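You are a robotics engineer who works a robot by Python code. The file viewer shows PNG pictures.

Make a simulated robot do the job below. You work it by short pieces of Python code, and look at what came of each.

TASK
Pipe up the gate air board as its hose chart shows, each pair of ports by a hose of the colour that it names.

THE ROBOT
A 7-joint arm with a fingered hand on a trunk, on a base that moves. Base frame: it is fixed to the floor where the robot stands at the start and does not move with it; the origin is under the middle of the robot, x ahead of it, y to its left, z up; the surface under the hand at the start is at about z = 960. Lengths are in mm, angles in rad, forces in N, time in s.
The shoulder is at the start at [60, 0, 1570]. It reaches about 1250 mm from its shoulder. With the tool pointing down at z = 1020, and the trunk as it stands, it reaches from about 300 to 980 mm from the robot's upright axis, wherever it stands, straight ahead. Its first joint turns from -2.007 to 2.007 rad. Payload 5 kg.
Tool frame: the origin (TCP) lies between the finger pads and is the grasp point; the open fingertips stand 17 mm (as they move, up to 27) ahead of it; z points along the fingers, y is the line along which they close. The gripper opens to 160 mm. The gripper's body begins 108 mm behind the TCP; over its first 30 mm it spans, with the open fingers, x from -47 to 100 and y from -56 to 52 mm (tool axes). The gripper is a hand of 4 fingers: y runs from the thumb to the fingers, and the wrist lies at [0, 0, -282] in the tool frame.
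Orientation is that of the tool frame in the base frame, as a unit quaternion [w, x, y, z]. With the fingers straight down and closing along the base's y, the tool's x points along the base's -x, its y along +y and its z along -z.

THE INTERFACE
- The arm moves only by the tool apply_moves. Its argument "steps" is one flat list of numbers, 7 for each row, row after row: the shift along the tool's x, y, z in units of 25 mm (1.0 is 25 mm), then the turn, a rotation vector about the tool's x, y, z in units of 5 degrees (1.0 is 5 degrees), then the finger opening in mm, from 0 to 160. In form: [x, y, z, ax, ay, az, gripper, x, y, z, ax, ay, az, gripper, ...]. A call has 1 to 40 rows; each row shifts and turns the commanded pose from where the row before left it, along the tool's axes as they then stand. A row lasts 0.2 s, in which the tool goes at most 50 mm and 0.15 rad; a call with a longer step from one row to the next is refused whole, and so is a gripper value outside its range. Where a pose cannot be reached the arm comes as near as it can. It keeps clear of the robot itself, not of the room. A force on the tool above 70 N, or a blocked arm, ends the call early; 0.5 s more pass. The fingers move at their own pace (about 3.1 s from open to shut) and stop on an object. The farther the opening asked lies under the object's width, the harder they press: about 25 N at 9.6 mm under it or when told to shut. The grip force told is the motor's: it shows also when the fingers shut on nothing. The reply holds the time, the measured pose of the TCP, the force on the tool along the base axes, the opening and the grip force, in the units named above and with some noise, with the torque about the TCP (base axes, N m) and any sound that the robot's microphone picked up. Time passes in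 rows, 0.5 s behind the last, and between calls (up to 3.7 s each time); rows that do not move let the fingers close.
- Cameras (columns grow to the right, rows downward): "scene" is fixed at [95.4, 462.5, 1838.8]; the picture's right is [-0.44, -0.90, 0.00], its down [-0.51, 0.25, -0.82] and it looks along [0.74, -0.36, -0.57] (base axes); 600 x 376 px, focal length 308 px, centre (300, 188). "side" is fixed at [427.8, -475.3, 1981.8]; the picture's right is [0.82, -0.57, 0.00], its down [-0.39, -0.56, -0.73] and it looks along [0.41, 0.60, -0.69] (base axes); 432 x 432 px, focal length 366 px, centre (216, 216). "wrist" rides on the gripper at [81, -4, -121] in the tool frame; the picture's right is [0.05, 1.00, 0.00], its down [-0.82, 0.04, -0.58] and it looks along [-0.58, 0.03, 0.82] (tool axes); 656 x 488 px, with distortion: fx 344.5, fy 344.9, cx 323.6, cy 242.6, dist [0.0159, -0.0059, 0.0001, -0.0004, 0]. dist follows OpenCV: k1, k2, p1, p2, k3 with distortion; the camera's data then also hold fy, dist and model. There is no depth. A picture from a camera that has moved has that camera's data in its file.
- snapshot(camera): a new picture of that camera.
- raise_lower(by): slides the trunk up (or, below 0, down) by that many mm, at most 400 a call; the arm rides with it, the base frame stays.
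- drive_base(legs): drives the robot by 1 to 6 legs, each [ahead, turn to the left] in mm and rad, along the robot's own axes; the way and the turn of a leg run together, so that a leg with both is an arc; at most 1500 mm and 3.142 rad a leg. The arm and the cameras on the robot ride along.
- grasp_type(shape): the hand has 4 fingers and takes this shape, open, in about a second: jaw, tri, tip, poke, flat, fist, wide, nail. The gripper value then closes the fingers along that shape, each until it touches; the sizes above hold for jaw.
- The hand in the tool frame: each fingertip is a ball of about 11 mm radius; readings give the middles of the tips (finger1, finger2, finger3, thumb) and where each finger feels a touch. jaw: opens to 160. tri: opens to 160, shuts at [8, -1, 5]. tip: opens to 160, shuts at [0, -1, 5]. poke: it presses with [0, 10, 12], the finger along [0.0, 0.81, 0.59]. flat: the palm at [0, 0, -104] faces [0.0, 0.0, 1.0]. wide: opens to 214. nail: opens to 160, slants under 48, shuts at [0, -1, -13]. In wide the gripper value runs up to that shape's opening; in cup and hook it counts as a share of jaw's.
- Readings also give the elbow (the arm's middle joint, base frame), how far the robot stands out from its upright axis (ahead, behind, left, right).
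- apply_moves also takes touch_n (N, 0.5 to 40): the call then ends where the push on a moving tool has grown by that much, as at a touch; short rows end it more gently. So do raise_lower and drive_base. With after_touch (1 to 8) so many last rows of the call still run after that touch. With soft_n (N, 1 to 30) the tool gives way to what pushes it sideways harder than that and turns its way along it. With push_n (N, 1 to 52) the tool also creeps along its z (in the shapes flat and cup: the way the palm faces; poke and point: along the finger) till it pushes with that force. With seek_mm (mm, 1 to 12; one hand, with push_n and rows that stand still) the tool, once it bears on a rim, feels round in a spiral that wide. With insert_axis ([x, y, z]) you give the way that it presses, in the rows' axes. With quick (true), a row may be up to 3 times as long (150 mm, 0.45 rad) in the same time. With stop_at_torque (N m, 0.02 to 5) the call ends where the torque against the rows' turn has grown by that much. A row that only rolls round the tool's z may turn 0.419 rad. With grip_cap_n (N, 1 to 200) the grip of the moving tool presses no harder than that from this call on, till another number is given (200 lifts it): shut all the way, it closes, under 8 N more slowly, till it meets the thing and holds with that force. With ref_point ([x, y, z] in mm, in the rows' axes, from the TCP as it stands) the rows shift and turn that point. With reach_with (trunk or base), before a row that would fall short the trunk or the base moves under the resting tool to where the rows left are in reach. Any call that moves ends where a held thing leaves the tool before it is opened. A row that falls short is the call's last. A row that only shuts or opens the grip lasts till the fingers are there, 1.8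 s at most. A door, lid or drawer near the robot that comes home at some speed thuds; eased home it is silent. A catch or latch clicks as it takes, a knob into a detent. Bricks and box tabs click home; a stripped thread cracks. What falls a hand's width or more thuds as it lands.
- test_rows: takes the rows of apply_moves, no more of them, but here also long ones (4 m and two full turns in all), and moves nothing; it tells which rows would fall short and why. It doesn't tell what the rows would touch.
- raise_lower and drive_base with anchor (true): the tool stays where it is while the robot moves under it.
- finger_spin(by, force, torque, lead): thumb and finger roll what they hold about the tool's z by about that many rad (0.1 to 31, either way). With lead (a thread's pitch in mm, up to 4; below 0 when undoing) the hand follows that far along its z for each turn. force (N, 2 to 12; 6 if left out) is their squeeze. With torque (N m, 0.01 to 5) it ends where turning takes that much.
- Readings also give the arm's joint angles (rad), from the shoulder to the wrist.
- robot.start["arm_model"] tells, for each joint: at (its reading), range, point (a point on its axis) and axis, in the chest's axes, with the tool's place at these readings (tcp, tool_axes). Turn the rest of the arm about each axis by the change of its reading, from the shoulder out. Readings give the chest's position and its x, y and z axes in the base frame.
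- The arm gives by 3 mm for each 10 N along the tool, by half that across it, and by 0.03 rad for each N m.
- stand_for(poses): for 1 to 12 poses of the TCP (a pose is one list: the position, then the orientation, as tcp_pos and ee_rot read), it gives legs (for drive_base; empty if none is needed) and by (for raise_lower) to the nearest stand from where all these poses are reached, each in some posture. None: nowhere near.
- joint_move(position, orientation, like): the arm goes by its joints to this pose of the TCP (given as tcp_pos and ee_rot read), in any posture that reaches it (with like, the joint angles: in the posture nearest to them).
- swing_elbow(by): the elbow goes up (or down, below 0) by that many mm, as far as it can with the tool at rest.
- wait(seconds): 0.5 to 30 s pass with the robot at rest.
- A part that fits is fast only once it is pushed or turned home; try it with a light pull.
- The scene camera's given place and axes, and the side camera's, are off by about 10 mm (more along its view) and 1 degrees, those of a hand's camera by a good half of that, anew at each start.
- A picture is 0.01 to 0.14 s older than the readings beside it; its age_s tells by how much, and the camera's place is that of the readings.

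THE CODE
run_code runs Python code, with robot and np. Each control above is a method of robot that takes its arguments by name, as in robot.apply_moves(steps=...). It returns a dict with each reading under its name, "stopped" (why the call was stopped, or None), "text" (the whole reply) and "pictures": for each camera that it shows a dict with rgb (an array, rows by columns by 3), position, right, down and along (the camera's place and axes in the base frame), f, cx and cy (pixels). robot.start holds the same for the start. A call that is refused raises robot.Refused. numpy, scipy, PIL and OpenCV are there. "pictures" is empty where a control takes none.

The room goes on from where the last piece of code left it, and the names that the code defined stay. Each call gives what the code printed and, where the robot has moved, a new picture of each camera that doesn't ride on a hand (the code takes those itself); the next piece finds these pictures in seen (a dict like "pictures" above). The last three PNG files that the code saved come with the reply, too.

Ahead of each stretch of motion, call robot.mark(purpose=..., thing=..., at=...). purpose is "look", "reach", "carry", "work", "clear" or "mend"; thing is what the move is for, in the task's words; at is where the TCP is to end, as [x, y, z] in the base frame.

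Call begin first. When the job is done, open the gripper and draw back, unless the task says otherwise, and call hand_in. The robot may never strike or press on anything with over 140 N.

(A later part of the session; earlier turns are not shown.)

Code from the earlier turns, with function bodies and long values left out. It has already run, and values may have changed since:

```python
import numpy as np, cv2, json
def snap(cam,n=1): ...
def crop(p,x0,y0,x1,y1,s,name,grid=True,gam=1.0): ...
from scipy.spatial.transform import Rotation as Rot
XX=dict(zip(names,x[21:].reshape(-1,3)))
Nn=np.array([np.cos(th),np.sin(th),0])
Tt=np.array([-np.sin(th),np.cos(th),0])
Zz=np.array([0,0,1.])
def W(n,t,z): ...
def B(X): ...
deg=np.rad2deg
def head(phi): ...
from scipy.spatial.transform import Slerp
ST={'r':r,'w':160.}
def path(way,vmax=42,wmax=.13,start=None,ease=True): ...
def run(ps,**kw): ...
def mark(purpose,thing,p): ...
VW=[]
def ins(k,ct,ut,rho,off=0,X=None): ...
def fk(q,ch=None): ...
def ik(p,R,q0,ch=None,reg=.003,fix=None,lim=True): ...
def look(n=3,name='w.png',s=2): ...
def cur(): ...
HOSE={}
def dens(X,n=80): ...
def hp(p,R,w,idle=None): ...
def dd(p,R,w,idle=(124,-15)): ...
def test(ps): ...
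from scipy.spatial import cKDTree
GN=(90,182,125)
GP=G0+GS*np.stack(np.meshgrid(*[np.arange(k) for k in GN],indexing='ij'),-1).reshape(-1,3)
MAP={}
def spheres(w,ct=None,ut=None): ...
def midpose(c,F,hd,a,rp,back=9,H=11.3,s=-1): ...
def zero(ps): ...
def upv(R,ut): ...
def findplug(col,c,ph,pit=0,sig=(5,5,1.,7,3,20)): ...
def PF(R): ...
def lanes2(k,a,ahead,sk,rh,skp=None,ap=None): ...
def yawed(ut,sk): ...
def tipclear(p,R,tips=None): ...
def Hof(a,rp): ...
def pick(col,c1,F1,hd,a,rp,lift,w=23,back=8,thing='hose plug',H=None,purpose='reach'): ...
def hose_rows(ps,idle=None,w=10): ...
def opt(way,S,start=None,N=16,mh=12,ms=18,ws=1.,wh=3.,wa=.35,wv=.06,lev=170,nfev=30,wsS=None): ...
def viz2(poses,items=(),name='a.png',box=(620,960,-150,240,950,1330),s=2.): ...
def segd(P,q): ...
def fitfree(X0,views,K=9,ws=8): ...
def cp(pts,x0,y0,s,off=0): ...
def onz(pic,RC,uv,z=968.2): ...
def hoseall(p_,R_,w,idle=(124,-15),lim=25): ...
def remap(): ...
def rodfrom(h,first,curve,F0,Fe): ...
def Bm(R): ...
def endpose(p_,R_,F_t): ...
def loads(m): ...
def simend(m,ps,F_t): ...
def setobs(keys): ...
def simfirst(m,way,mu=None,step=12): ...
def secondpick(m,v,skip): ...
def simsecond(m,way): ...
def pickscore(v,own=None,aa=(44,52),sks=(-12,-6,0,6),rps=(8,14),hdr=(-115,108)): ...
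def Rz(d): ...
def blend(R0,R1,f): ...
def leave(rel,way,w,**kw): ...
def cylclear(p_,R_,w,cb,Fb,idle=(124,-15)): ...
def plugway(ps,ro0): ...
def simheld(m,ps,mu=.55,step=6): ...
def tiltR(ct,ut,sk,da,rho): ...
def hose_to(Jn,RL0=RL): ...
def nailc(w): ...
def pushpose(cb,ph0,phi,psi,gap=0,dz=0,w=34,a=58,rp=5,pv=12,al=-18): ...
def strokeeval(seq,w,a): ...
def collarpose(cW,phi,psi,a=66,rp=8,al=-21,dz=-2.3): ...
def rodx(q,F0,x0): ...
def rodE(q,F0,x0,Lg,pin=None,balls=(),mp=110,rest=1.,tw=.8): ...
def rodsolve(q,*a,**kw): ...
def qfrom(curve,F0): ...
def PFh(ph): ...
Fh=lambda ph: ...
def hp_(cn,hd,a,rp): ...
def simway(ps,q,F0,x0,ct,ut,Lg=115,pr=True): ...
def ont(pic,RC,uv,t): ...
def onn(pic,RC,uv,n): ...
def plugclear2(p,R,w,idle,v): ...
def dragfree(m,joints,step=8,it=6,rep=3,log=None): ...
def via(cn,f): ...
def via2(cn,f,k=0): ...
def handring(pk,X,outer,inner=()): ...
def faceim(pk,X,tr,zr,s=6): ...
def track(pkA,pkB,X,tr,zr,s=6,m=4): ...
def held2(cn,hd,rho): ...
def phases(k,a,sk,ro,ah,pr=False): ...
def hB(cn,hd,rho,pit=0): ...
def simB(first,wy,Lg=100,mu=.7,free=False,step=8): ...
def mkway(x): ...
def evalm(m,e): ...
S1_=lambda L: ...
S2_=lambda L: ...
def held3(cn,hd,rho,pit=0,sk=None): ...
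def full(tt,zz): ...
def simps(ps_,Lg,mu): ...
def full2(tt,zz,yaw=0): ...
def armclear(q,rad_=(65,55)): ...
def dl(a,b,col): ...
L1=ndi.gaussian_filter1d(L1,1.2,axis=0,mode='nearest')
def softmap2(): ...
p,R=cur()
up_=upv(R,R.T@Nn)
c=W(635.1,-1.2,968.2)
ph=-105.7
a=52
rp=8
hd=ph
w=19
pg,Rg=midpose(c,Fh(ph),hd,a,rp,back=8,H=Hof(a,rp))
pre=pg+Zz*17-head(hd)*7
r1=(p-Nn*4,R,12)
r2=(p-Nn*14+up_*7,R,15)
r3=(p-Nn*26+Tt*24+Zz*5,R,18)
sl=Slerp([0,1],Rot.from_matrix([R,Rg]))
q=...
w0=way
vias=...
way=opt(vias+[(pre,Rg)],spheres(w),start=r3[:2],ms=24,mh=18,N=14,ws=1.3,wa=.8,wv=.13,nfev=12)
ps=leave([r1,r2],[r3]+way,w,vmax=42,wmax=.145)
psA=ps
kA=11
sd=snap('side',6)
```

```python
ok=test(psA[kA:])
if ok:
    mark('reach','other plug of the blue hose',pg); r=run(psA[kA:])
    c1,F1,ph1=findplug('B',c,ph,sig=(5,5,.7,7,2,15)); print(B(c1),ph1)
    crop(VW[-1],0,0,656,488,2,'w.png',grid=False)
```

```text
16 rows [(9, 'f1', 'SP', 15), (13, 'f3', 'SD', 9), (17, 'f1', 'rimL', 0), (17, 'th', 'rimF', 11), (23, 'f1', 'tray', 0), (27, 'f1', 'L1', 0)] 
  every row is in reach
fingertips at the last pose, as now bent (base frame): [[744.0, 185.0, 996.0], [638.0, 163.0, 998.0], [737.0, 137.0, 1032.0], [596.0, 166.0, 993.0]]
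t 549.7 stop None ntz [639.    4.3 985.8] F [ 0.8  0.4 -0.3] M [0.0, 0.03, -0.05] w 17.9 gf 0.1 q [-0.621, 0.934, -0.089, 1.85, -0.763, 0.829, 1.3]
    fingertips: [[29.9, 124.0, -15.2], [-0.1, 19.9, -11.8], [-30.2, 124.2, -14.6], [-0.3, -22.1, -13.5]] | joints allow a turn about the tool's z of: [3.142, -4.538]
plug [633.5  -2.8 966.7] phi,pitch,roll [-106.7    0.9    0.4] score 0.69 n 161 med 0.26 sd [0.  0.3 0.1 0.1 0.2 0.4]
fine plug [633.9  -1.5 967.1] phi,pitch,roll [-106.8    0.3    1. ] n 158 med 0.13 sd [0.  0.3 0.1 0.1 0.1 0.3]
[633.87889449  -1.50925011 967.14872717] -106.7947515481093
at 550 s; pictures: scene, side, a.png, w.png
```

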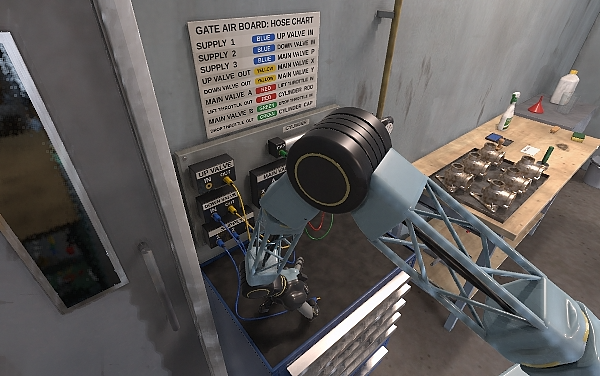

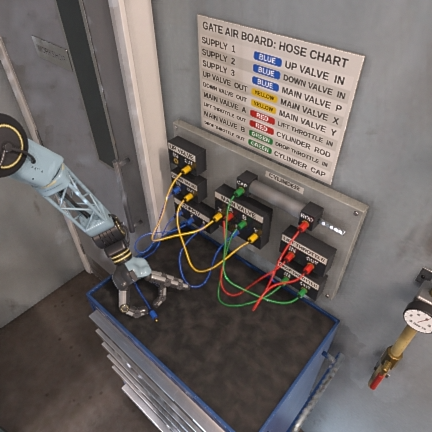

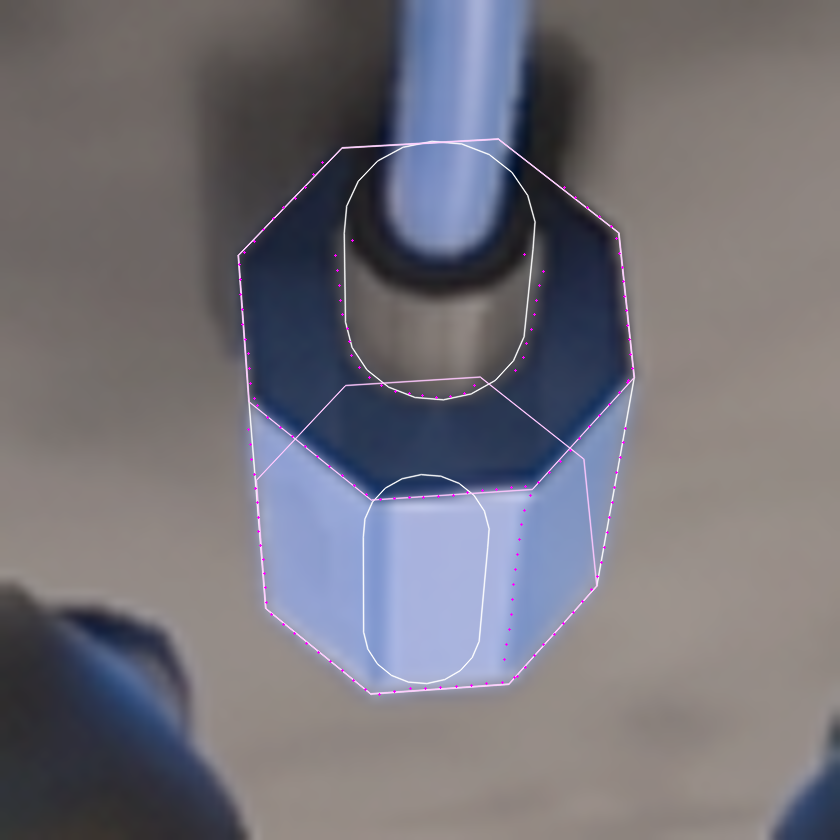

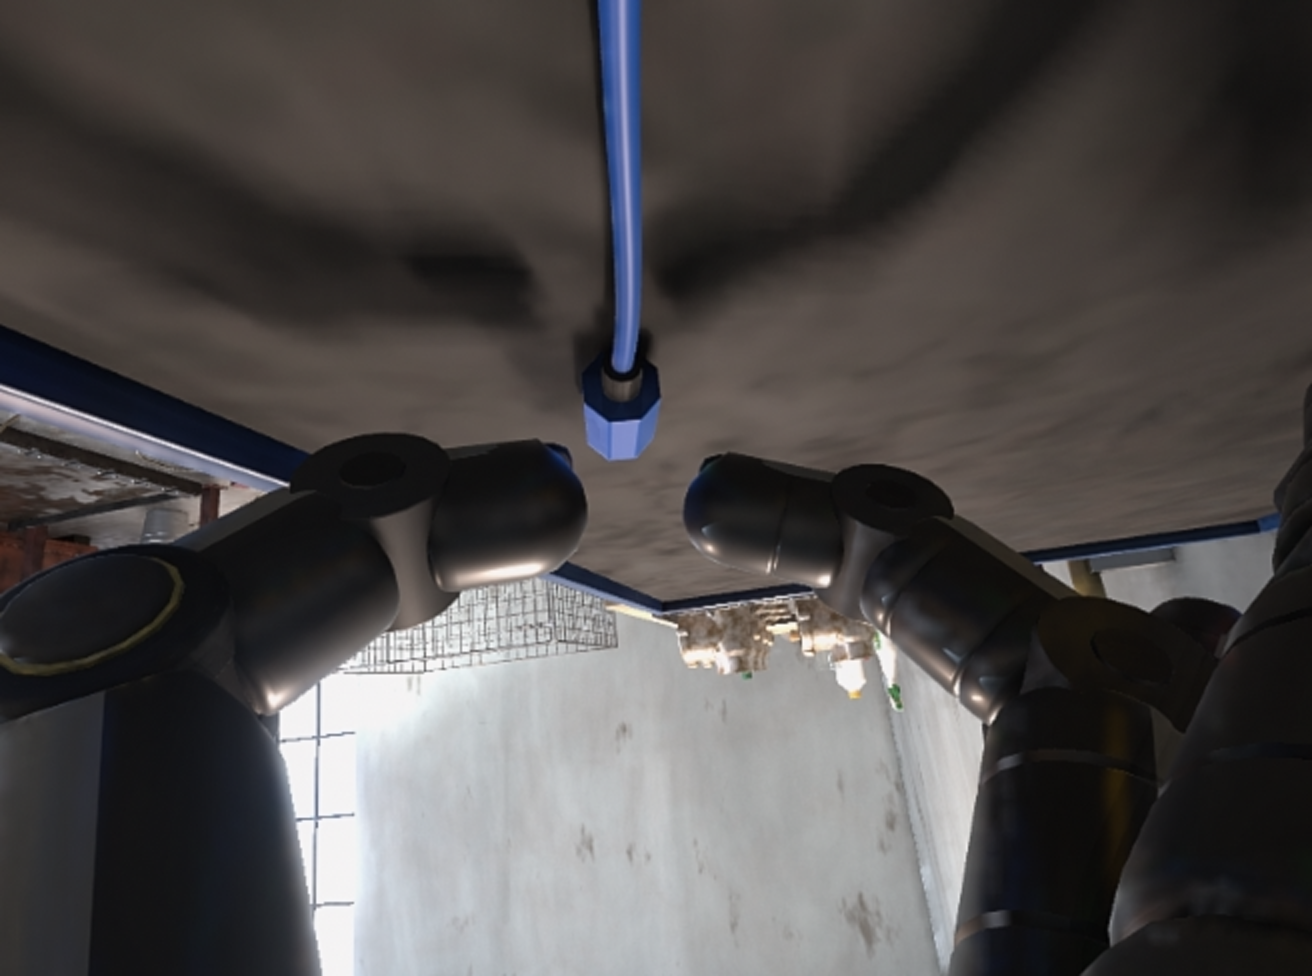

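```python
for rp in (8,10,12,14):
    for hd in (-107,-104,-101):
        pg,Rg=midpose(c1,F1,hd,52,rp,back=8,H=Hof(52,rp)); print(rp,hd,dd(pg,Rg,18)[0][0],dd(pg,Rg,18)[1][0],dd(pg,Rg,10,None)[0][0],dd(pg,Rg,10,None)[1][0],tipclear(pg,Rg,np.array([[29.5,103,2.4],[0,0,0],[-30.5,94,5],[0,0,0]]))[0][:2], tipclear(pg,Rg,np.array([[29.5,94,5],[0,0,0],[-30.5,94,5],[0,0,0]]))[0][:2])
```

```text
8 -107 (7, 'f1', 'tray') (14, 'f1', 'SP') (-13, 'f1', 'tray') (34, 'wrist', 'SD') (-8.7, 'tray') (-12.0, 'tray')
8 -104 (7, 'f1', 'tray') (19, 'f1', 'SP') (-13, 'f1', 'tray') (39, 'body', 'SD') (-8.7, 'tray') (-12.0, 'tray')
8 -101 (7, 'f1', 'tray') (18, 'f3', 'SP') (-13, 'f1', 'tray') (42, 'body', 'SD') (-8.7, 'tray') (-12.0, 'tray')
10 -107 (11, 'f1', 'tray') (11, 'f1', 'SP') (-10, 'f1', 'tray') (38, 'wrist', 'SD') (-5.4, 'tray') (-9.0, 'tray')
10 -104 (11, 'f1', 'tray') (16, 'f1', 'SP') (-10, 'f1', 'tray') (41, 'body', 'SD') (-5.4, 'tray') (-9.0, 'tray')
10 -101 (11, 'f1', 'tray') (20, 'f3', 'SP') (-10, 'f1', 'tray') (43, 'body', 'SD') (-5.4, 'tray') (-9.0, 'tray')
12 -107 (16, 'f1', 'tray') (7, 'f1', 'SP') (-6, 'f1', 'tray') (38, 'f1', 'SP') (-1.6, 'tray') (-5.5, 'tray')
12 -104 (16, 'f1', 'tray') (12, 'f1', 'SP') (-6, 'f1', 'tray') (41, 'f1', 'SP') (-1.6, 'tray') (-5.5, 'tray')
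12 -101 (15, 'th', 'rimF') (18, 'f1', 'SP') (-6, 'f1', 'tray') (44, 'f1', 'SP') (-1.6, 'tray') (-5.5, 'tray')
14 -107 (16, 'th', 'rimF') (4, 'f1', 'SP') (-2, 'f1', 'tray') (37, 'f1', 'SP') (2.1, 'tray') (-2.1, 'tray')
14 -104 (14, 'th', 'rimF') (9, 'f1', 'SP') (-2, 'f1', 'tray') (40, 'f1', 'SP') (2.1, 'tray') (-2.1, 'tray')
14 -101 (13, 'th', 'rimF') (15, 'f1', 'SP') (-2, 'f1', 'tray') (43, 'f1', 'SP') (2.1, 'tray') (-2.1, 'tray')
at 550 s; pictures: none, as the robot has not moved
```

```python
ct,ut=pick('B',c1,F1,-104.5,52,13,Zz*22-head(-105)*3,w=18,back=8,thing='other plug of the blue hose')
crop(VW[-1],0,0,656,488,2,'w.png',grid=False); print(ct,ut)
```

```text
[(-4, 'f1', 'tray', 7), (8, 'f1', 'SP', 0), (16, 'th', 'rimF', 4), (35, 'body', 'SD', 0)]
t 553.0 stop None ntz [638.5  -0.1 989. ] F [-0.2 -0.  -0.5] M [-0.02, -0.04, 0.0] w 7.5 gf 7.7 q [-0.691, 0.923, -0.15, 1.906, -0.84, 0.759, 1.426]
    fingertips: [[30.5, 96.1, 4.1], [0.3, 13.9, -11.7], [-30.2, 106.0, 0.4], [0.2, -17.6, -13.7]] | touch: [-, [2.9, 7.5, -3.9], -, [2.8, -9.0, -2.8]] | joints allow a turn about the tool's z of: [3.142, -4.712]
(90, 0.09, -4, 0, array([-0.6, -0.7,  2.3]), np.float64(54.0), np.float64(-3.8))
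(95, 0.18, 2, -11, array([-0.6, -0.6,  2.3]), np.float64(53.9), np.float64(-3.5))
(91, 0.18, -4, -11, array([-0.6, -0.6,  2.4]), np.float64(53.9), np.float64(-3.3))
(56, 0.16, 2, 0, array([ 0.7, -1.3,  0.6]), np.float64(53.7), np.float64(-2.5))
fine plug [636.4  -0.  986.9] phi,pitch,roll [-108.1    1.3    5.1] n 91 med 0.18 sd [0.  0.3 0.1 0.2 0.1 0.3]
a 53.9 skew -3.3 ahead 9.5 below 11.7
[-0.61669499 -0.57437516  2.34494436] [-0.80699116 -0.05688069  0.58781787]
at 553 s; pictures: scene, side, a.png, w.png
```

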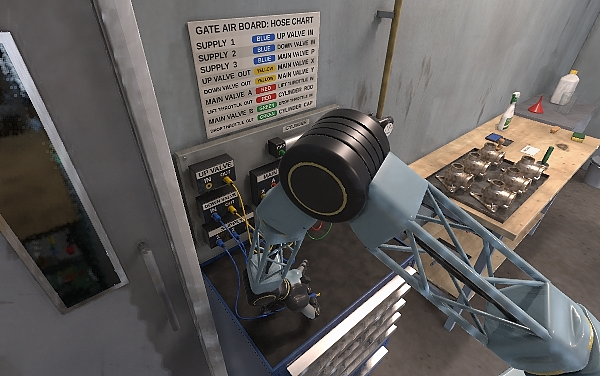

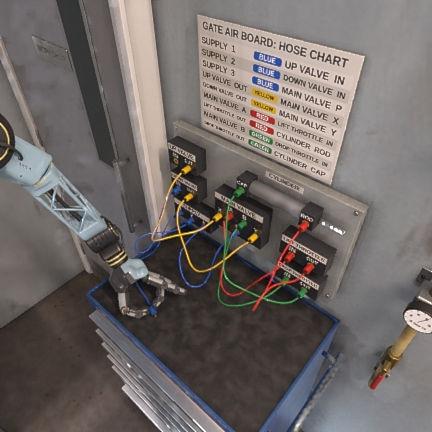

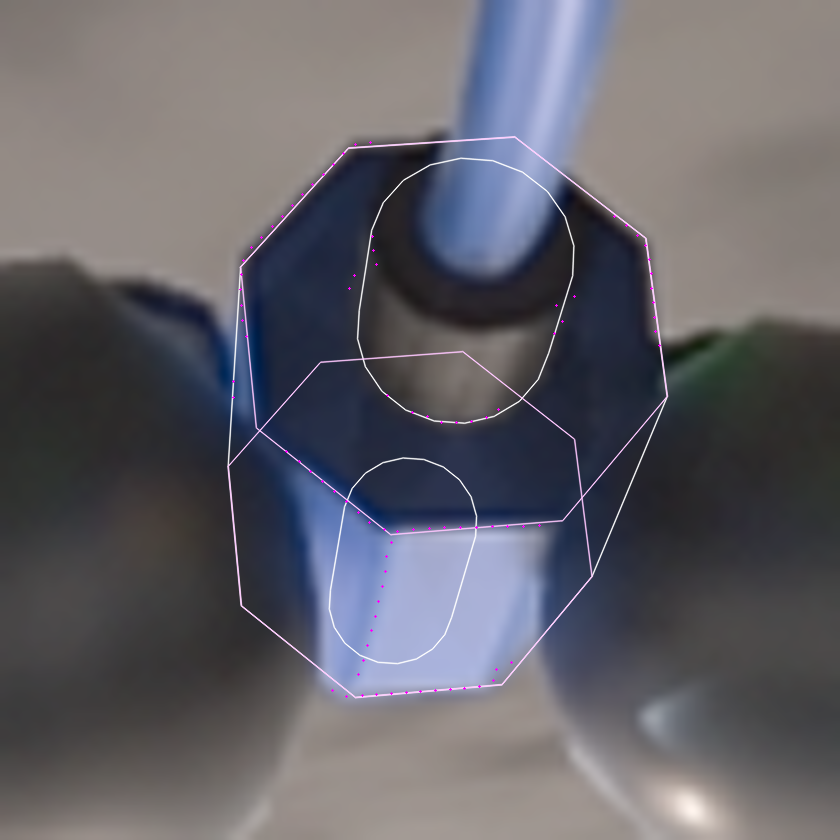

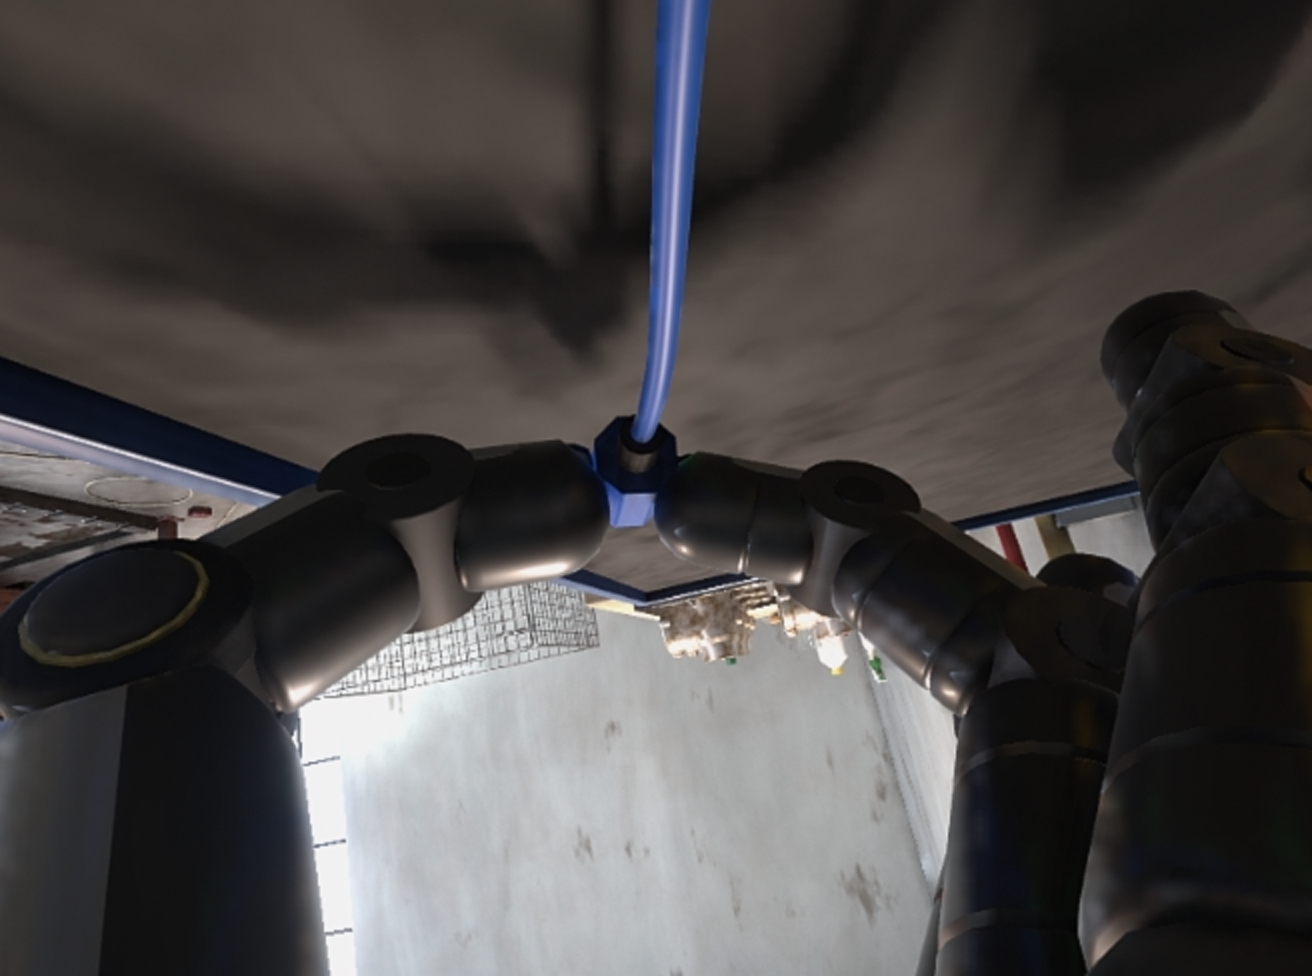

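```python
HOSE.pop('L1',None)
sc=snap('scene',6); sd=snap('side',6)
softmap2()
lanes2('UI',54,9.5,-3.3,range(60,111,5)); lanes2('UI',57,9.5,-6,range(60,111,5))
goal=ins('UI',ct,yawed(ut,-5.5),78,40)
vias=[held3((612,25,1080),-88,-5),held3((615,95,1205),-50,25),held3((690,180,1300),-15,60),held3((790,180,1325),-2,76)]
way=opt(vias+[goal],spheres(10,ct,ut),ms=35,mh=20,N=14,ws=1.0,wa=.8,wv=.10,nfev=6)
psC=zero(path([(a_,b_,0) for a_,b_ in way],vmax=40,wmax=.13))
hose_rows(psC,None,10); test(psC)
q=np.array(ST['r']['joint angles'])
for p_,R_,w_ in psC[::3]+psC[-1:]:
    q,e=ik(p_,R_,q); print(np.round(q,2),round(e,4),armclear(q))
```

```text
UI a 54 ah 9.5 sk -3.3 None 60:5/5/11[4 th-UX] 65:9/9/15[4 th-UX] 70:13/13/18[4 th-UX] 75:16/16/22[4 th-UX] 80:19/19/25[3 th-UX] 85:22/22/28[3 th-UX] 90:21/21/28[2 th-UX] 95:20/20/27[2 th-UX] 100:19/19/27[1 th-UX] 105:19/19/25[0 th-UX] 110:12/16/21[-2 th-UX]
UI a 57 ah 9.5 sk -6 None 60:4/4/8(th-plugUO)[8 th-UX] 65:8/8/12[8 th-UX] 70:12/12/16[8 th-UX] 75:15/15/20[9 th-UX] 80:19/19/23[9 th-UX] 85:20/20/26[9 th-UX] 90:19/19/25[9 th-UX] 95:18/18/22[8 th-UX] 100:16/16/22[8 th-UX] 105:16/16/22[7 th-UX] 110:15/15/18[3 body-UX]
opt 11893 -> 6501 it 5
[633.   5. 996.] hd -88 pit 51 {} (21, 'f1', 'tray')
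[ 626.   10. 1009.] hd -86 pit 53 {} (29, 'f1', 'tray')
[ 617.   17. 1028.] hd -84 pit 55 {} (42, 'f1', 'tray')
[ 606.   27. 1051.] hd -79 pit 58 {} (63, 'f1', 'tray')
[ 598.   39. 1077.] hd -70 pit 60 {} (94, 'f1', 'tray')
[ 595.   51. 1102.] hd -57 pit 62 {} (99, 'f2', 'tray')
[ 596.   63. 1124.] hd -42 pit 62 {} (99, 'f2', 'tray')
[ 600.   74. 1145.] hd -28 pit 61 {} (99, 'f2', 'tray')
[ 607.   86. 1165.] hd -14 pit 60 {} (99, 'f2', 'tray')
[ 618.   98. 1183.] hd -1 pit 57 {} (99, 'f2', 'tray')
[ 631.  110. 1201.] hd 11 pit 54 {} (99, 'f2', 'tray')
[ 646.  122. 1217.] hd 20 pit 50 {} (99, 'f2', 'tray')
[ 664.  133. 1234.] hd 29 pit 46 {} (99, 'f2', 'tray')
[ 684.  143. 1249.] hd 36 pit 41 {} (99, 'f2', 'tray')
[ 710.  151. 1265.] hd 42 pit 35 {} (99, 'f2', 'tray')
[ 742.  156. 1280.] hd 47 pit 29 {} (93, 'f3', 'frame')
[ 778.  158. 1294.] hd 50 pit 23 {} (74, 'f3', 'frame')
[ 813.  158. 1306.] hd 52 pit 18 {} (59, 'f3', 'UP')
[ 841.  156. 1315.] hd 53 pit 14 {'UX': (2, 'th')} (49, 'f3', 'UP')
[ 863.  154. 1321.] hd 53 pit 11 {'UX': (-10, 'th')} (41, 'th', 'plugUO')
[ 873.  152. 1325.] hd 54 pit 10 {'UX': (0, 'th')} (30, 'th', 'plugUO')
21 rows [(-10, 'th', 'UX', 19), (21, 'f1', 'tray', 0), (30, 'th', 'plugUO', 20), (36, 'f1', 'SP', 0), (41, 'th', 'rimF', 0), (43, 'body', 'SD', 0)] 
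  every row is in reach
fingertips at the last pose, as now bent (base frame): [[772.0, 392.0, 1411.0], [806.0, 347.0, 1341.0], [824.0, 371.0, 1435.0], [811.0, 338.0, 1312.0]]
[-0.69  0.9  -0.14  1.93 -0.85  0.75  1.38] 0.0 (array([ 438.,  160., 1636.]), array([ 626.,  182., 1214.]), [(115, 'tray', 16), (125, 'rimF', 16), (139, 'rimL', 16)])
[-0.64  0.71 -0.06  2.09 -0.93  0.67  1.11] 0.0 (array([ 391.,  122., 1708.]), array([ 578.,  175., 1289.]), [(176, 'rimF', 16), (182, 'tray', 16), (195, 'rimL', 16)])
[-0.68  0.46 -0.09  2.31 -1.24  0.41  1.19] 0.0 (array([ 297.,   94., 1786.]), array([ 498.,  151., 1374.]), [(253, 'rimF', 16), (262, 'tray', 16), (269, 'rimL', 16)])
[-0.26  0.32  0.28  2.41 -2.07  0.27  1.77] 0.0001 (array([ 254.,    2., 1820.]), array([ 465.,  101., 1421.]), [(305, 'rimF', 16), (314, 'tray', 16), (324, 'rimL', 16)])
[ 0.58  0.54  1.1   2.37 -2.59  0.28  1.94] 0.0 (array([ 275., -189., 1776.]), array([ 491.,   37., 1435.]), [(309, 'frame', 16), (316, 'UP', 16), (325, 'DOWN', 16)])
[ 0.76  0.96  1.31  2.19 -2.82  0.15  1.81] 0.0 (array([ 318., -342., 1635.]), array([ 574.,  -24., 1418.]), [(235, 'UP', 16), (248, 'MAIN', 16), (249, 'DOWN', 16)])
[ 0.73  1.29  1.4   1.93 -2.86 -0.02  1.38] 0.0 (array([ 366., -389., 1488.]), array([ 676.,  -62., 1384.]), [(138, 'UP', 16), (147, 'MAIN', 16), (156, 'DOWN', 16)])
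[ 0.71  1.38  1.44  1.84 -2.86 -0.07  1.19] 0.0 (array([ 380., -389., 1448.]), array([ 708.,  -71., 1372.]), [(109, 'UP', 16), (116, 'MAIN', 16), (129, 'DOWN', 16)])
at 553 s; pictures: scene, side
```

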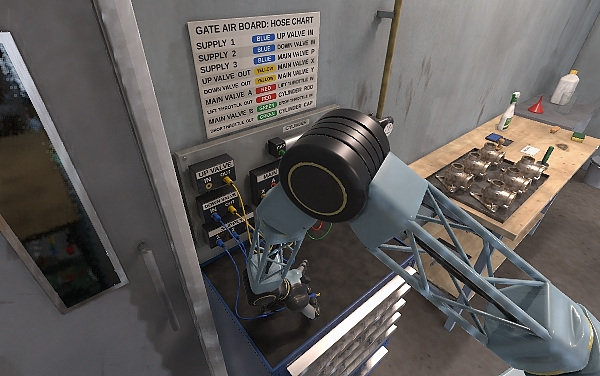

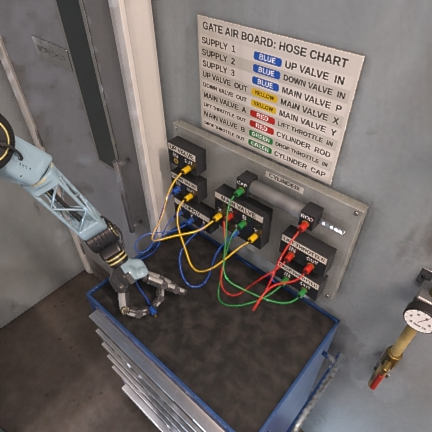

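```python
crop(sc,195,160,295,270,9,'b.png',gam=.7); crop(sd,140,150,240,260,9,'w.png',gam=.7)
print(HOSE['UX'][::4].round())
pf=ins('UI',ct,yawed(ut,-5.5),78,7)
viz2([(pf[0],pf[1],10,None)],box=(680,960,-60,260,1150,1450),s=2)
```

```text
[[ 893.  -26. 1204.]
 [ 860.  -22. 1199.]
 [ 830.   -9. 1195.]
 [ 804.   10. 1191.]
 [ 783.   28. 1186.]
 [ 767.   40. 1181.]
 [ 758.   50. 1172.]
 [ 755.   59. 1159.]
 [ 755.   71. 1147.]
 [ 755.   88. 1144.]
 [ 759.  104. 1148.]
 [ 770.  114. 1158.]
 [ 785.  115. 1172.]
 [ 800.  111. 1191.]
 [ 812.  106. 1213.]
 [ 820.  104. 1235.]
 [ 828.  103. 1258.]
 [ 839.  101. 1281.]
 [ 854.   98. 1301.]
 [ 872.   96. 1316.]]
at 553 s; pictures: b.png, w.png, a.png
```

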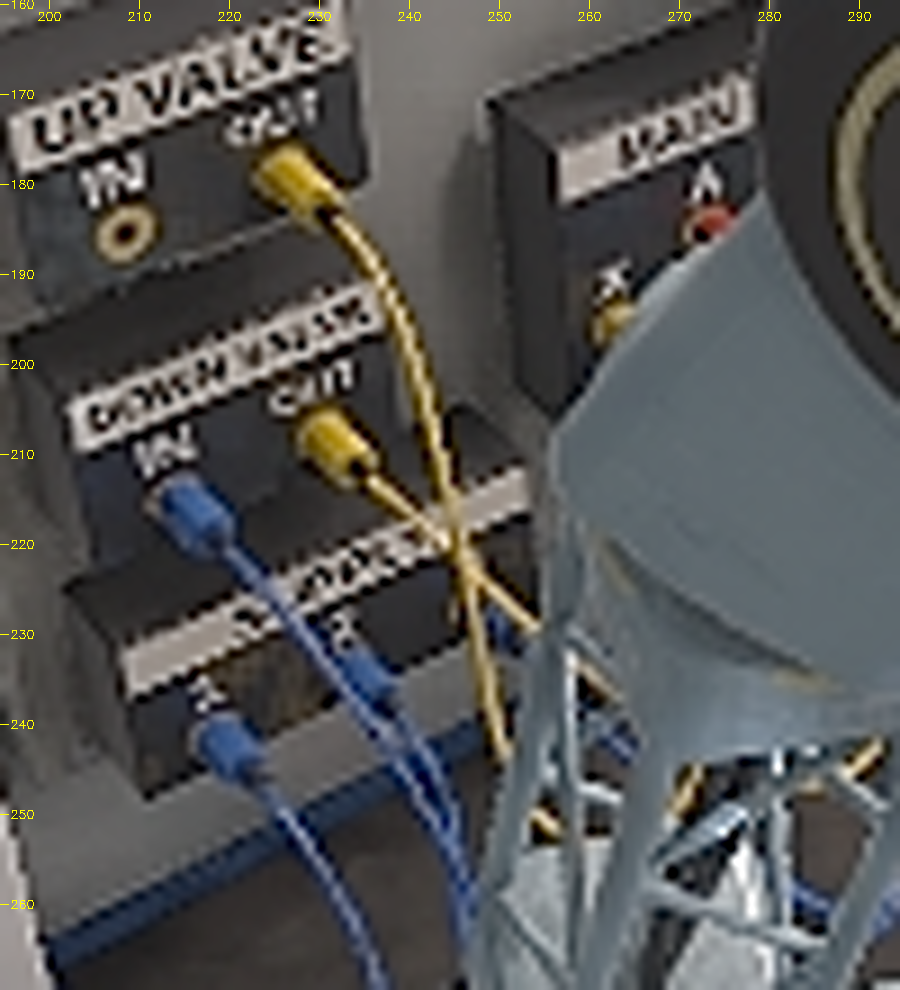

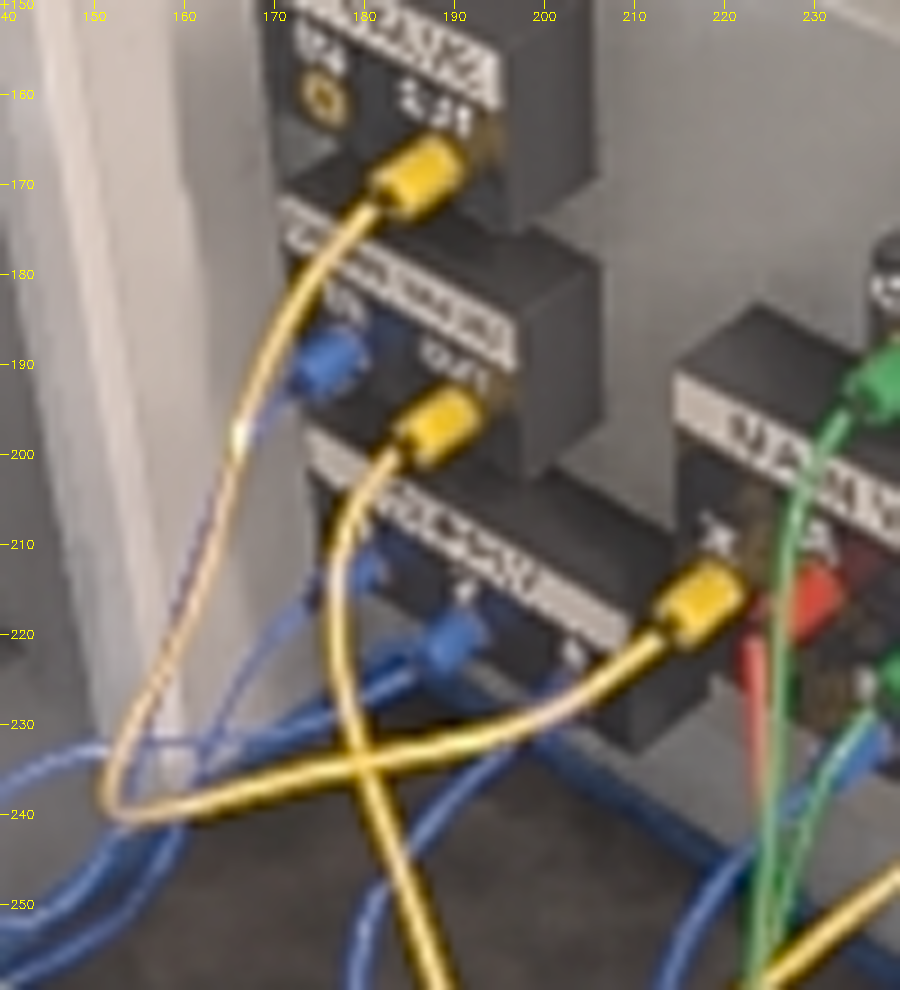

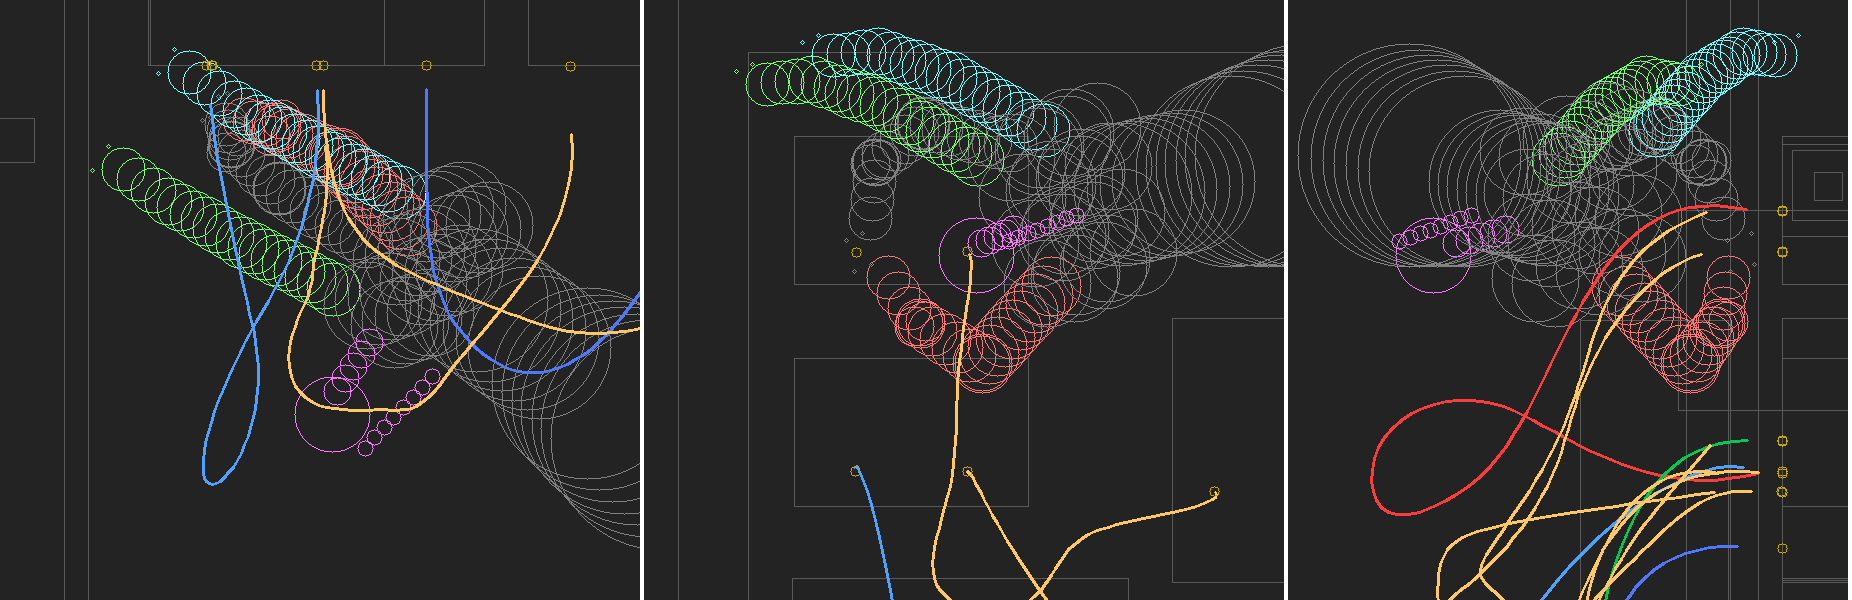

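```python
UXd=dens(HOSE['UX'],300)[::-1]; uo=B(XX['UO'])
UXd=np.vstack([np.linspace(uo+[-32,0,0],UXd[0],6)[:-1],UXd]); sU=np.r_[0,np.cumsum(np.linalg.norm(np.diff(UXd,axis=0),axis=1))]
def defl(p_,R_,w_,idle):
    P,r,nm=hp(p_,R_,w_,idle); m=sU<200; H_=UXd[m]
    d2=(r[:,None]+2)**2-((P[:,None,1:]-H_[None,:,1:])**2).sum(2)
    need=np.where(d2>0,P[:,0:1]+np.sqrt(np.maximum(d2,0))-H_[None,:,0],-99); dmax=need.max(0); j=(dmax/np.maximum(sU[m],15)**1.5).argmax()
    return round(dmax[j]),round(sU[m][j]),str(nm[need[:,j].argmax()])
for da,sk in ((0,-3.3),(-3,-1),(-4,0),(-2,1),(-6,1)):
    print('da',da,'sk',sk)
    for ro in (70,80,90,100,105,110,115,120):
        R_=tiltR(ct,ut,sk,da,ro); p1=XX['UI']+Nn*(7.5-26.4)-R_@ct; p2=XX['UI']+Nn*(14.4-38.4)-R_@np.array([-7.4,-.2,.3])
        hh=min(min([y for y in x[0] if y[1]!='nails' or y[2].startswith('plug')] or [(30,'','')]) for x in (dd(p1,R_,10,None),dd(p1-Nn*2,R_,18),dd(p2,R_,6)))
        print('   ',ro,defl(p1,R_,10,None),defl(p2,R_,6,(124,-15)),hh,dd(p1,R_,10,None)[1])
```

```text
da 0 sk -3.3
    70 (51, 57, 'th') (44, 64, 'th') (13, 'th', 'plugUO') [(10, 'th', 'UX'), (49, 'th', 'DY')]
    80 (55, 71, 'th') (49, 78, 'th') (20, 'th', 'plugUO') [(11, 'th', 'UX'), (37, 'th', 'DY')]
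    90 (61, 88, 'th') (53, 95, 'th') (21, 'th', 'DOWN') [(11, 'th', 'UX'), (29, 'th', 'DY')]
    100 (57, 96, 'th') (46, 98, 'th') (18, 'th', 'plugDO') [(10, 'th', 'UX'), (26, 'th', 'DY')]
    105 (54, 98, 'th') (42, 98, 'th') (19, 'f2', 'plugUO') [(8, 'body', 'UX'), (26, 'th', 'SD')]
    110 (51, 101, 'th') (39, 101, 'th') (12, 'f3', 'UP') [(2, 'body', 'UX'), (20, 'th', 'SD')]
    115 (49, 104, 'th') (36, 104, 'th') (9, 'f3', 'UP') [(-3, 'body', 'UX'), (15, 'th', 'SD')]
    120 (46, 109, 'th') (33, 108, 'th') (4, 'f3', 'UP') [(-9, 'body', 'UX'), (12, 'th', 'SD')]
da -3 sk -1
    70 (49, 61, 'th') (42, 67, 'th') (15, 'th', 'plugUO') [(6, 'th', 'UX'), (48, 'th', 'DY')]
    80 (55, 76, 'th') (46, 83, 'th') (21, 'th', 'plugUO') [(6, 'th', 'UX'), (37, 'th', 'DY')]
    90 (56, 91, 'th') (45, 93, 'th') (23, 'th', 'DOWN') [(5, 'th', 'UX'), (30, 'th', 'DY')]
    100 (51, 98, 'th') (38, 96, 'th') (22, 'f2', 'plugUO') [(4, 'th', 'UX'), (30, 'th', 'DY')]
    105 (48, 99, 'th') (35, 99, 'th') (13, 'f3', 'UP') [(2, 'th', 'UX'), (25, 'th', 'SD')]
    110 (45, 103, 'th') (32, 101, 'th') (9, 'f3', 'UP') [(1, 'th', 'UX'), (20, 'th', 'SD')]
    115 (42, 106, 'th') (29, 104, 'th') (5, 'f3', 'UP') [(-1, 'body', 'UX'), (17, 'th', 'SD')]
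    120 (38, 109, 'th') (25, 108, 'th') (0, 'f3', 'UP') [(-5, 'body', 'UX'), (15, 'th', 'SD')]
da -4 sk 0
    70 (49, 62, 'th') (41, 69, 'th') (16, 'th', 'plugUO') [(4, 'th', 'UX'), (47, 'th', 'DY')]
    80 (52, 76, 'th') (45, 84, 'th') (22, 'th', 'plugUO') [(4, 'th', 'UX'), (37, 'th', 'DY')]
    90 (55, 95, 'th') (42, 93, 'th') (24, 'th', 'DOWN') [(3, 'th', 'UX'), (32, 'th', 'DY')]
    100 (48, 98, 'th') (36, 98, 'th') (21, 'f2', 'plugUO') [(1, 'th', 'UX'), (31, 'th', 'SD')]
    105 (46, 101, 'th') (32, 99, 'th') (12, 'f3', 'UP') [(0, 'th', 'UX'), (25, 'th', 'SD')]
    110 (40, 99, 'th') (29, 101, 'th') (8, 'f3', 'UP') [(-2, 'th', 'UX'), (21, 'th', 'SD')]
    115 (38, 104, 'th') (25, 104, 'th') (4, 'f3', 'UP') [(-3, 'th', 'UX'), (17, 'th', 'SD')]
    120 (35, 108, 'th') (22, 106, 'th') (-2, 'f3', 'UP') [(-6, 'body', 'UX'), (16, 'th', 'SD')]
da -2 sk 1
    70 (49, 62, 'th') (41, 69, 'th') (16, 'th', 'plugUO') [(5, 'th', 'UX'), (48, 'th', 'DY')]
    80 (52, 76, 'th') (44, 83, 'th') (22, 'th', 'plugUO') [(5, 'th', 'UX'), (37, 'th', 'DY')]
    90 (56, 95, 'th') (43, 93, 'th') (24, 'f3', 'board') [(5, 'th', 'UX'), (31, 'th', 'DY')]
    100 (50, 98, 'th') (37, 96, 'th') (13, 'f3', 'UP') [(3, 'th', 'UX'), (31, 'th', 'DY')]
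    105 (46, 99, 'th') (34, 99, 'th') (9, 'f3', 'UP') [(2, 'th', 'UX'), (25, 'th', 'SD')]
    110 (44, 103, 'th') (31, 101, 'th') (5, 'f3', 'UP') [(1, 'th', 'UX'), (21, 'th', 'SD')]
    115 (39, 103, 'th') (28, 104, 'th') (1, 'f3', 'UP') [(-1, 'body', 'UX'), (17, 'th', 'SD')]
    120 (37, 108, 'th') (25, 108, 'th') (-4, 'f3', 'UP') [(-4, 'body', 'UX'), (16, 'th', 'SD')]
da -6 sk 1
    70 (47, 64, 'th') (40, 73, 'th') (17, 'th', 'plugUO') [(2, 'th', 'UX'), (47, 'th', 'DY')]
    80 (51, 79, 'th') (43, 88, 'th') (22, 'th', 'plugUO') [(1, 'th', 'UX'), (38, 'th', 'DY')]
    90 (49, 91, 'th') (38, 95, 'th') (25, 'f3', 'board') [(-1, 'th', 'UX'), (33, 'th', 'DY')]
    100 (43, 96, 'th') (29, 95, 'th') (21, 'f2', 'plugUO') [(-3, 'th', 'UX'), (30, 'th', 'SD')]
    105 (39, 98, 'th') (27, 98, 'th') (11, 'f3', 'UP') [(-4, 'th', 'UX'), (25, 'th', 'SD')]
    110 (37, 101, 'th') (23, 99, 'th') (8, 'f3', 'UP') [(-6, 'th', 'UX'), (21, 'th', 'SD')]
    115 (33, 104, 'th') (20, 103, 'th') (2, 'f3', 'UP') [(-8, 'th', 'UX'), (19, 'th', 'SD')]
    120 (30, 108, 'th') (17, 106, 'th') (-3, 'f3', 'UP') [(-9, 'th', 'UX'), (18, 'th', 'SD')]
at 553 s; pictures: none, as the robot has not moved
```

```python
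RU=tiltR(ct,ut,-1.5,-2.5,103); goal=(XX['UI']-Nn*(12+42)-RU@ct,RU)
HUX=HOSE['UX'].copy(); HOSE['UX']=HUX[HUX[:,2]<1225]; softmap2(); HOSE['UX']=HUX
vias=[held3((612,25,1080),-88,-3),held3((615,105,1205),-50,32),held3((680,190,1305),-15,72),held3((785,185,1335),-1,98)]
way=opt(vias+[goal],spheres(10,ct,ut),ms=40,mh=20,N=14,ws=1.0,wa=.8,wv=.07,nfev=3)
psC=zero(path([(a_,b_,0) for a_,b_ in way],vmax=40,wmax=.135))
hose_rows(psC,None,10); test(psC)
pf=XX['UI']+Nn*(7.5-26.4)-RU@ct
test(psC+[((goal[0]+pf)/2,RU,0),(pf,RU,0)])
q=np.array(ST['r']['joint angles'])
for i,(p_,R_,w_) in enumerate(psC):
    q,e=ik(p_,R_,q)
    if i%2==0: print(np.round(q,2),round(e,4),armclear(q))
```

```text
opt 9959 -> 4726 it 2
[633.   5. 996.] hd -88 pit 51 {} (22, 'f1', 'tray')
[ 624.   11. 1012.] hd -86 pit 52 {} (31, 'f1', 'tray')
[ 613.   20. 1033.] hd -83 pit 55 {} (47, 'f1', 'tray')
[ 602.   32. 1060.] hd -77 pit 57 {} (74, 'f1', 'tray')
[ 596.   45. 1087.] hd -64 pit 59 {} (99, 'f2', 'tray')
[ 595.   58. 1110.] hd -50 pit 58 {} (99, 'f2', 'tray')
[ 598.   70. 1132.] hd -37 pit 57 {} (99, 'f2', 'tray')
[ 604.   82. 1152.] hd -24 pit 54 {} (99, 'f2', 'tray')
[ 611.   94. 1172.] hd -13 pit 51 {} (99, 'f2', 'tray')
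[ 621.  106. 1190.] hd -4 pit 47 {} (99, 'f2', 'tray')
[ 634.  118. 1208.] hd 5 pit 42 {} (99, 'f2', 'tray')
[ 647.  130. 1225.] hd 13 pit 37 {} (99, 'f2', 'tray')
[ 662.  141. 1241.] hd 20 pit 32 {} (99, 'f2', 'tray')
[ 677.  151. 1257.] hd 26 pit 27 {} (99, 'f2', 'tray')
[ 693.  160. 1272.] hd 31 pit 21 {} (99, 'f2', 'tray')
[ 711.  168. 1286.] hd 36 pit 16 {} (99, 'f2', 'tray')
[ 734.  172. 1298.] hd 40 pit 10 {} (99, 'f2', 'tray')
[ 759.  174. 1309.] hd 44 pit 4 {} (99, 'f2', 'tray')
[ 788.  173. 1318.] hd 47 pit -2 {} (98, 'f3', 'UP')
[ 826.  166. 1324.] hd 50 pit -7 {} (67, 'f3', 'UP')
[ 856.  157. 1324.] hd 50 pit -9 {'UX': (1, 'th')} (45, 'f3', 'UP')
[ 871.  152. 1324.] hd 51 pit -10 {'UX': (-13, 'th')} (35, 'f3', 'UP')
22 rows [(-13, 'th', 'UX', 21), (22, 'f1', 'tray', 0), (35, 'f3', 'UP', 21), (36, 'f1', 'SP', 0), (36, 'f2', 'plugUO', 21), (39, 'th', 'SD', 21)] 
  every row is in reach
fingertips at the last pose, as now bent (base frame): [[788.0, 350.0, 1425.0], [806.0, 340.0, 1337.0], [840.0, 320.0, 1426.0], [805.0, 345.0, 1307.0]]
24 rows [(-13, 'th', 'UX', 21), (13, 'nails', 'UP', 23), (20, 'f2', 'plugUO', 23), (22, 'f1', 'tray', 0), (28, 'th', 'SD', 23), (36, 'f1', 'SP', 0)] 
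  every row is in reach
fingertips at the last pose, as now bent (base frame): [[822.0, 358.0, 1425.0], [840.0, 349.0, 1337.0], [874.0, 328.0, 1426.0], [839.0, 353.0, 1307.0]]
[-0.69  0.9  -0.14  1.94 -0.86  0.75  1.38] 0.0 (array([ 437.,  160., 1637.]), array([ 625.,  183., 1215.]), [(116, 'tray', 16), (125, 'rimF', 16), (139, 'rimL', 16)])
[-0.66  0.78 -0.08  2.04 -0.91  0.71  1.19] 0.0 (array([ 408.,  137., 1684.]), array([ 593.,  182., 1263.]), [(157, 'rimF', 16), (159, 'tray', 16), (174, 'rimL', 16)])
[-0.69  0.6  -0.08  2.2  -1.07  0.58  1.18] 0.0 (array([ 345.,  122., 1747.]), array([ 532.,  178., 1328.]), [(211, 'rimF', 16), (220, 'tray', 16), (226, 'rimL', 16)])
[-0.77  0.46 -0.14  2.35 -1.51  0.43  1.51] 0.0 (array([ 286.,  112., 1787.]), array([ 475.,  162., 1368.]), [(253, 'rimF', 16), (262, 'tray', 16), (266, 'rimL', 16)])
[-0.62  0.36  0.    2.45 -2.16  0.45  2.01] 0.0 (array([ 260.,   65., 1811.]), array([ 437.,  136., 1389.]), [(283, 'rimF', 16), (292, 'tray', 16), (297, 'rimL', 16)])
[-0.35  0.32  0.21  2.5  -2.74  0.54  2.43] 0.0 (array([ 254.,   16., 1819.]), array([ 426.,   99., 1397.]), [(302, 'rimF', 16), (311, 'tray', 16), (319, 'rimL', 16)])
[ 0.49  0.59  1.06  2.5  -2.86  0.72  2.17] 0.0 (array([ 304., -184., 1761.]), array([ 438.,   60., 1392.]), [(312, 'rimF', 16), (321, 'tray', 16), (331, 'frame', 16)])
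[ 0.77  1.16  1.41  2.44 -2.86  0.75  1.66] 0.0 (array([ 338., -383., 1553.]), array([ 469.,   24., 1375.]), [(308, 'frame', 16), (314, 'rimF', 16), (316, 'UP', 16)])
[ 0.83  1.57  1.54  2.32 -2.86  0.57  1.35] 0.0 (array([ 337., -431., 1358.]), array([ 522.,   -8., 1347.]), [(269, 'UP', 16), (274, 'DOWN', 16), (274, 'frame', 16)])
[ 0.81  1.79  1.61  2.13 -2.86  0.27  1.23] 0.0 (array([ 340., -414., 1249.]), array([ 597.,  -35., 1311.]), [(202, 'UP', 16), (206, 'DOWN', 16), (208, 'MAIN', 16)])
[ 0.74  1.87  1.65  1.91 -2.86  0.02  1.15] 0.0 (array([ 361., -387., 1214.]), array([ 678.,  -57., 1280.]), [(130, 'MAIN', 16), (131, 'UP', 16), (132, 'DOWN', 16)])
at 553 s; pictures: scene, side
```

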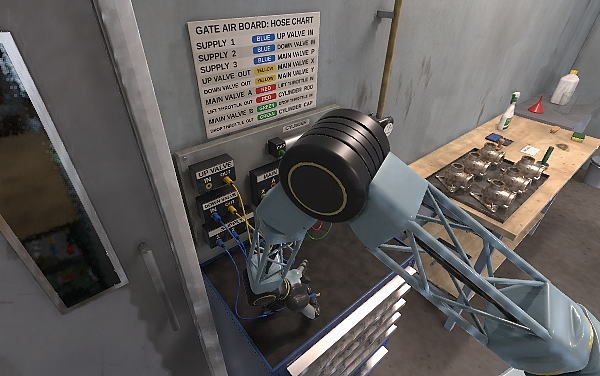

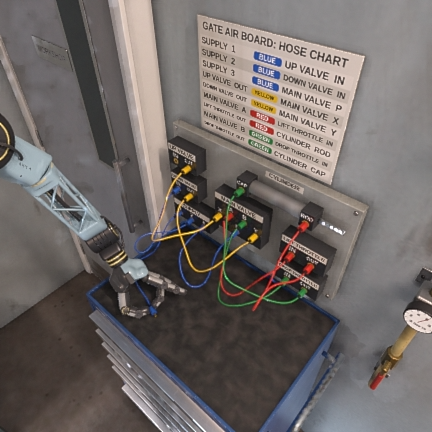

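```python
q0=np.array(ST['r']['joint angles'])
sols=[]
for s_ in ([-.3,.9,0,1.8,-.5,-1,1.0],[0,.9,.3,1.8,-.5,-1,1.0],[.3,1,.7,1.8,-.3,-1,0],[.2,1,.7,1.8,0,-1,-1]):
    qg,e=ik(goal[0],goal[1],s_); print(np.round(qg,2),round(e,4),armclear(qg)); sols.append(qg)
for qg in sols[:2]:
    print()
    for f in np.linspace(0,1,9):
        qq=q0+(qg-q0)*f; pp,Rr,_,_=fk(qq); u=B(Rr@ut); z=B(Rr[:,2])
        print(B(pp).round(),'plug hd',round(deg(np.arctan2(u[1],u[0]))),'pit',round(deg(np.arcsin(u[2]))),'hand',round(deg(np.arctan2(z[1],z[0]))),round(deg(np.arcsin(-z[2]))),round(qq[5],2))
```

```text
[-0.26  0.82 -0.12  1.86 -0.9  -1.53  0.53] 0.0 (array([ 454.,  -12., 1666.]), array([ 695.,  -63., 1275.]), [(113, 'MAIN', 16), (116, 'UP', 16), (117, 'DOWN', 16)])
[-0.04  0.83  0.17  1.86 -1.01 -1.39  0.43] 0.0 (array([ 448.,  -88., 1665.]), array([ 695.,  -63., 1275.]), [(113, 'MAIN', 16), (116, 'UP', 16), (117, 'DOWN', 16)])
[ 0.29  0.93  0.6   1.86 -1.16 -1.13  0.28] 0.0 (array([ 434., -207., 1628.]), array([ 695.,  -63., 1275.]), [(113, 'MAIN', 16), (116, 'UP', 16), (117, 'DOWN', 16)])
[ 0.39  1.    0.75  1.86 -1.21 -1.03  0.24] 0.0 (array([ 428., -248., 1604.]), array([ 695.,  -63., 1275.]), [(113, 'MAIN', 16), (116, 'UP', 16), (117, 'DOWN', 16)])

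[639.   1. 989.] plug hd -108 pit 1 hand -88 50 0.76
[688.  35. 961.] plug hd -100 pit -13 hand -71 63 0.47
[738.  74. 956.] plug hd -89 pit -27 hand -33 70 0.19
[787. 114. 975.] plug hd -74 pit -37 hand 9 65 -0.1
[ 830.  147. 1016.] plug hd -54 pit -42 hand 28 52 -0.39
[ 864.  170. 1078.] plug hd -33 pit -40 hand 37 37 -0.67
[ 883.  180. 1154.] plug hd -17 pit -31 hand 43 21 -0.96
[ 886.  174. 1238.] plug hd -7 pit -18 hand 47 6 -1.25
[ 871.  152. 1324.] plug hd -2 pit -2 hand 51 -10 -1.53

[639.   1. 989.] plug hd -108 pit 1 hand -88 50 0.76
[683.  37. 957.] plug hd -100 pit -13 hand -73 64 0.49
[729.  79. 949.] plug hd -89 pit -27 hand -34 72 0.22
[774. 121. 966.] plug hd -74 pit -38 hand 13 67 -0.05
[ 816.  156. 1006.] plug hd -53 pit -44 hand 33 54 -0.32
[ 850.  180. 1068.] plug hd -31 pit -41 hand 41 39 -0.59
[ 873.  188. 1145.] plug hd -15 pit -32 hand 45 22 -0.85
[ 881.  179. 1233.] plug hd -6 pit -18 hand 48 6 -1.12
[ 871.  152. 1324.] plug hd -2 pit -2 hand 51 -10 -1.39
at 553 s; pictures: none, as the robot has not moved
```

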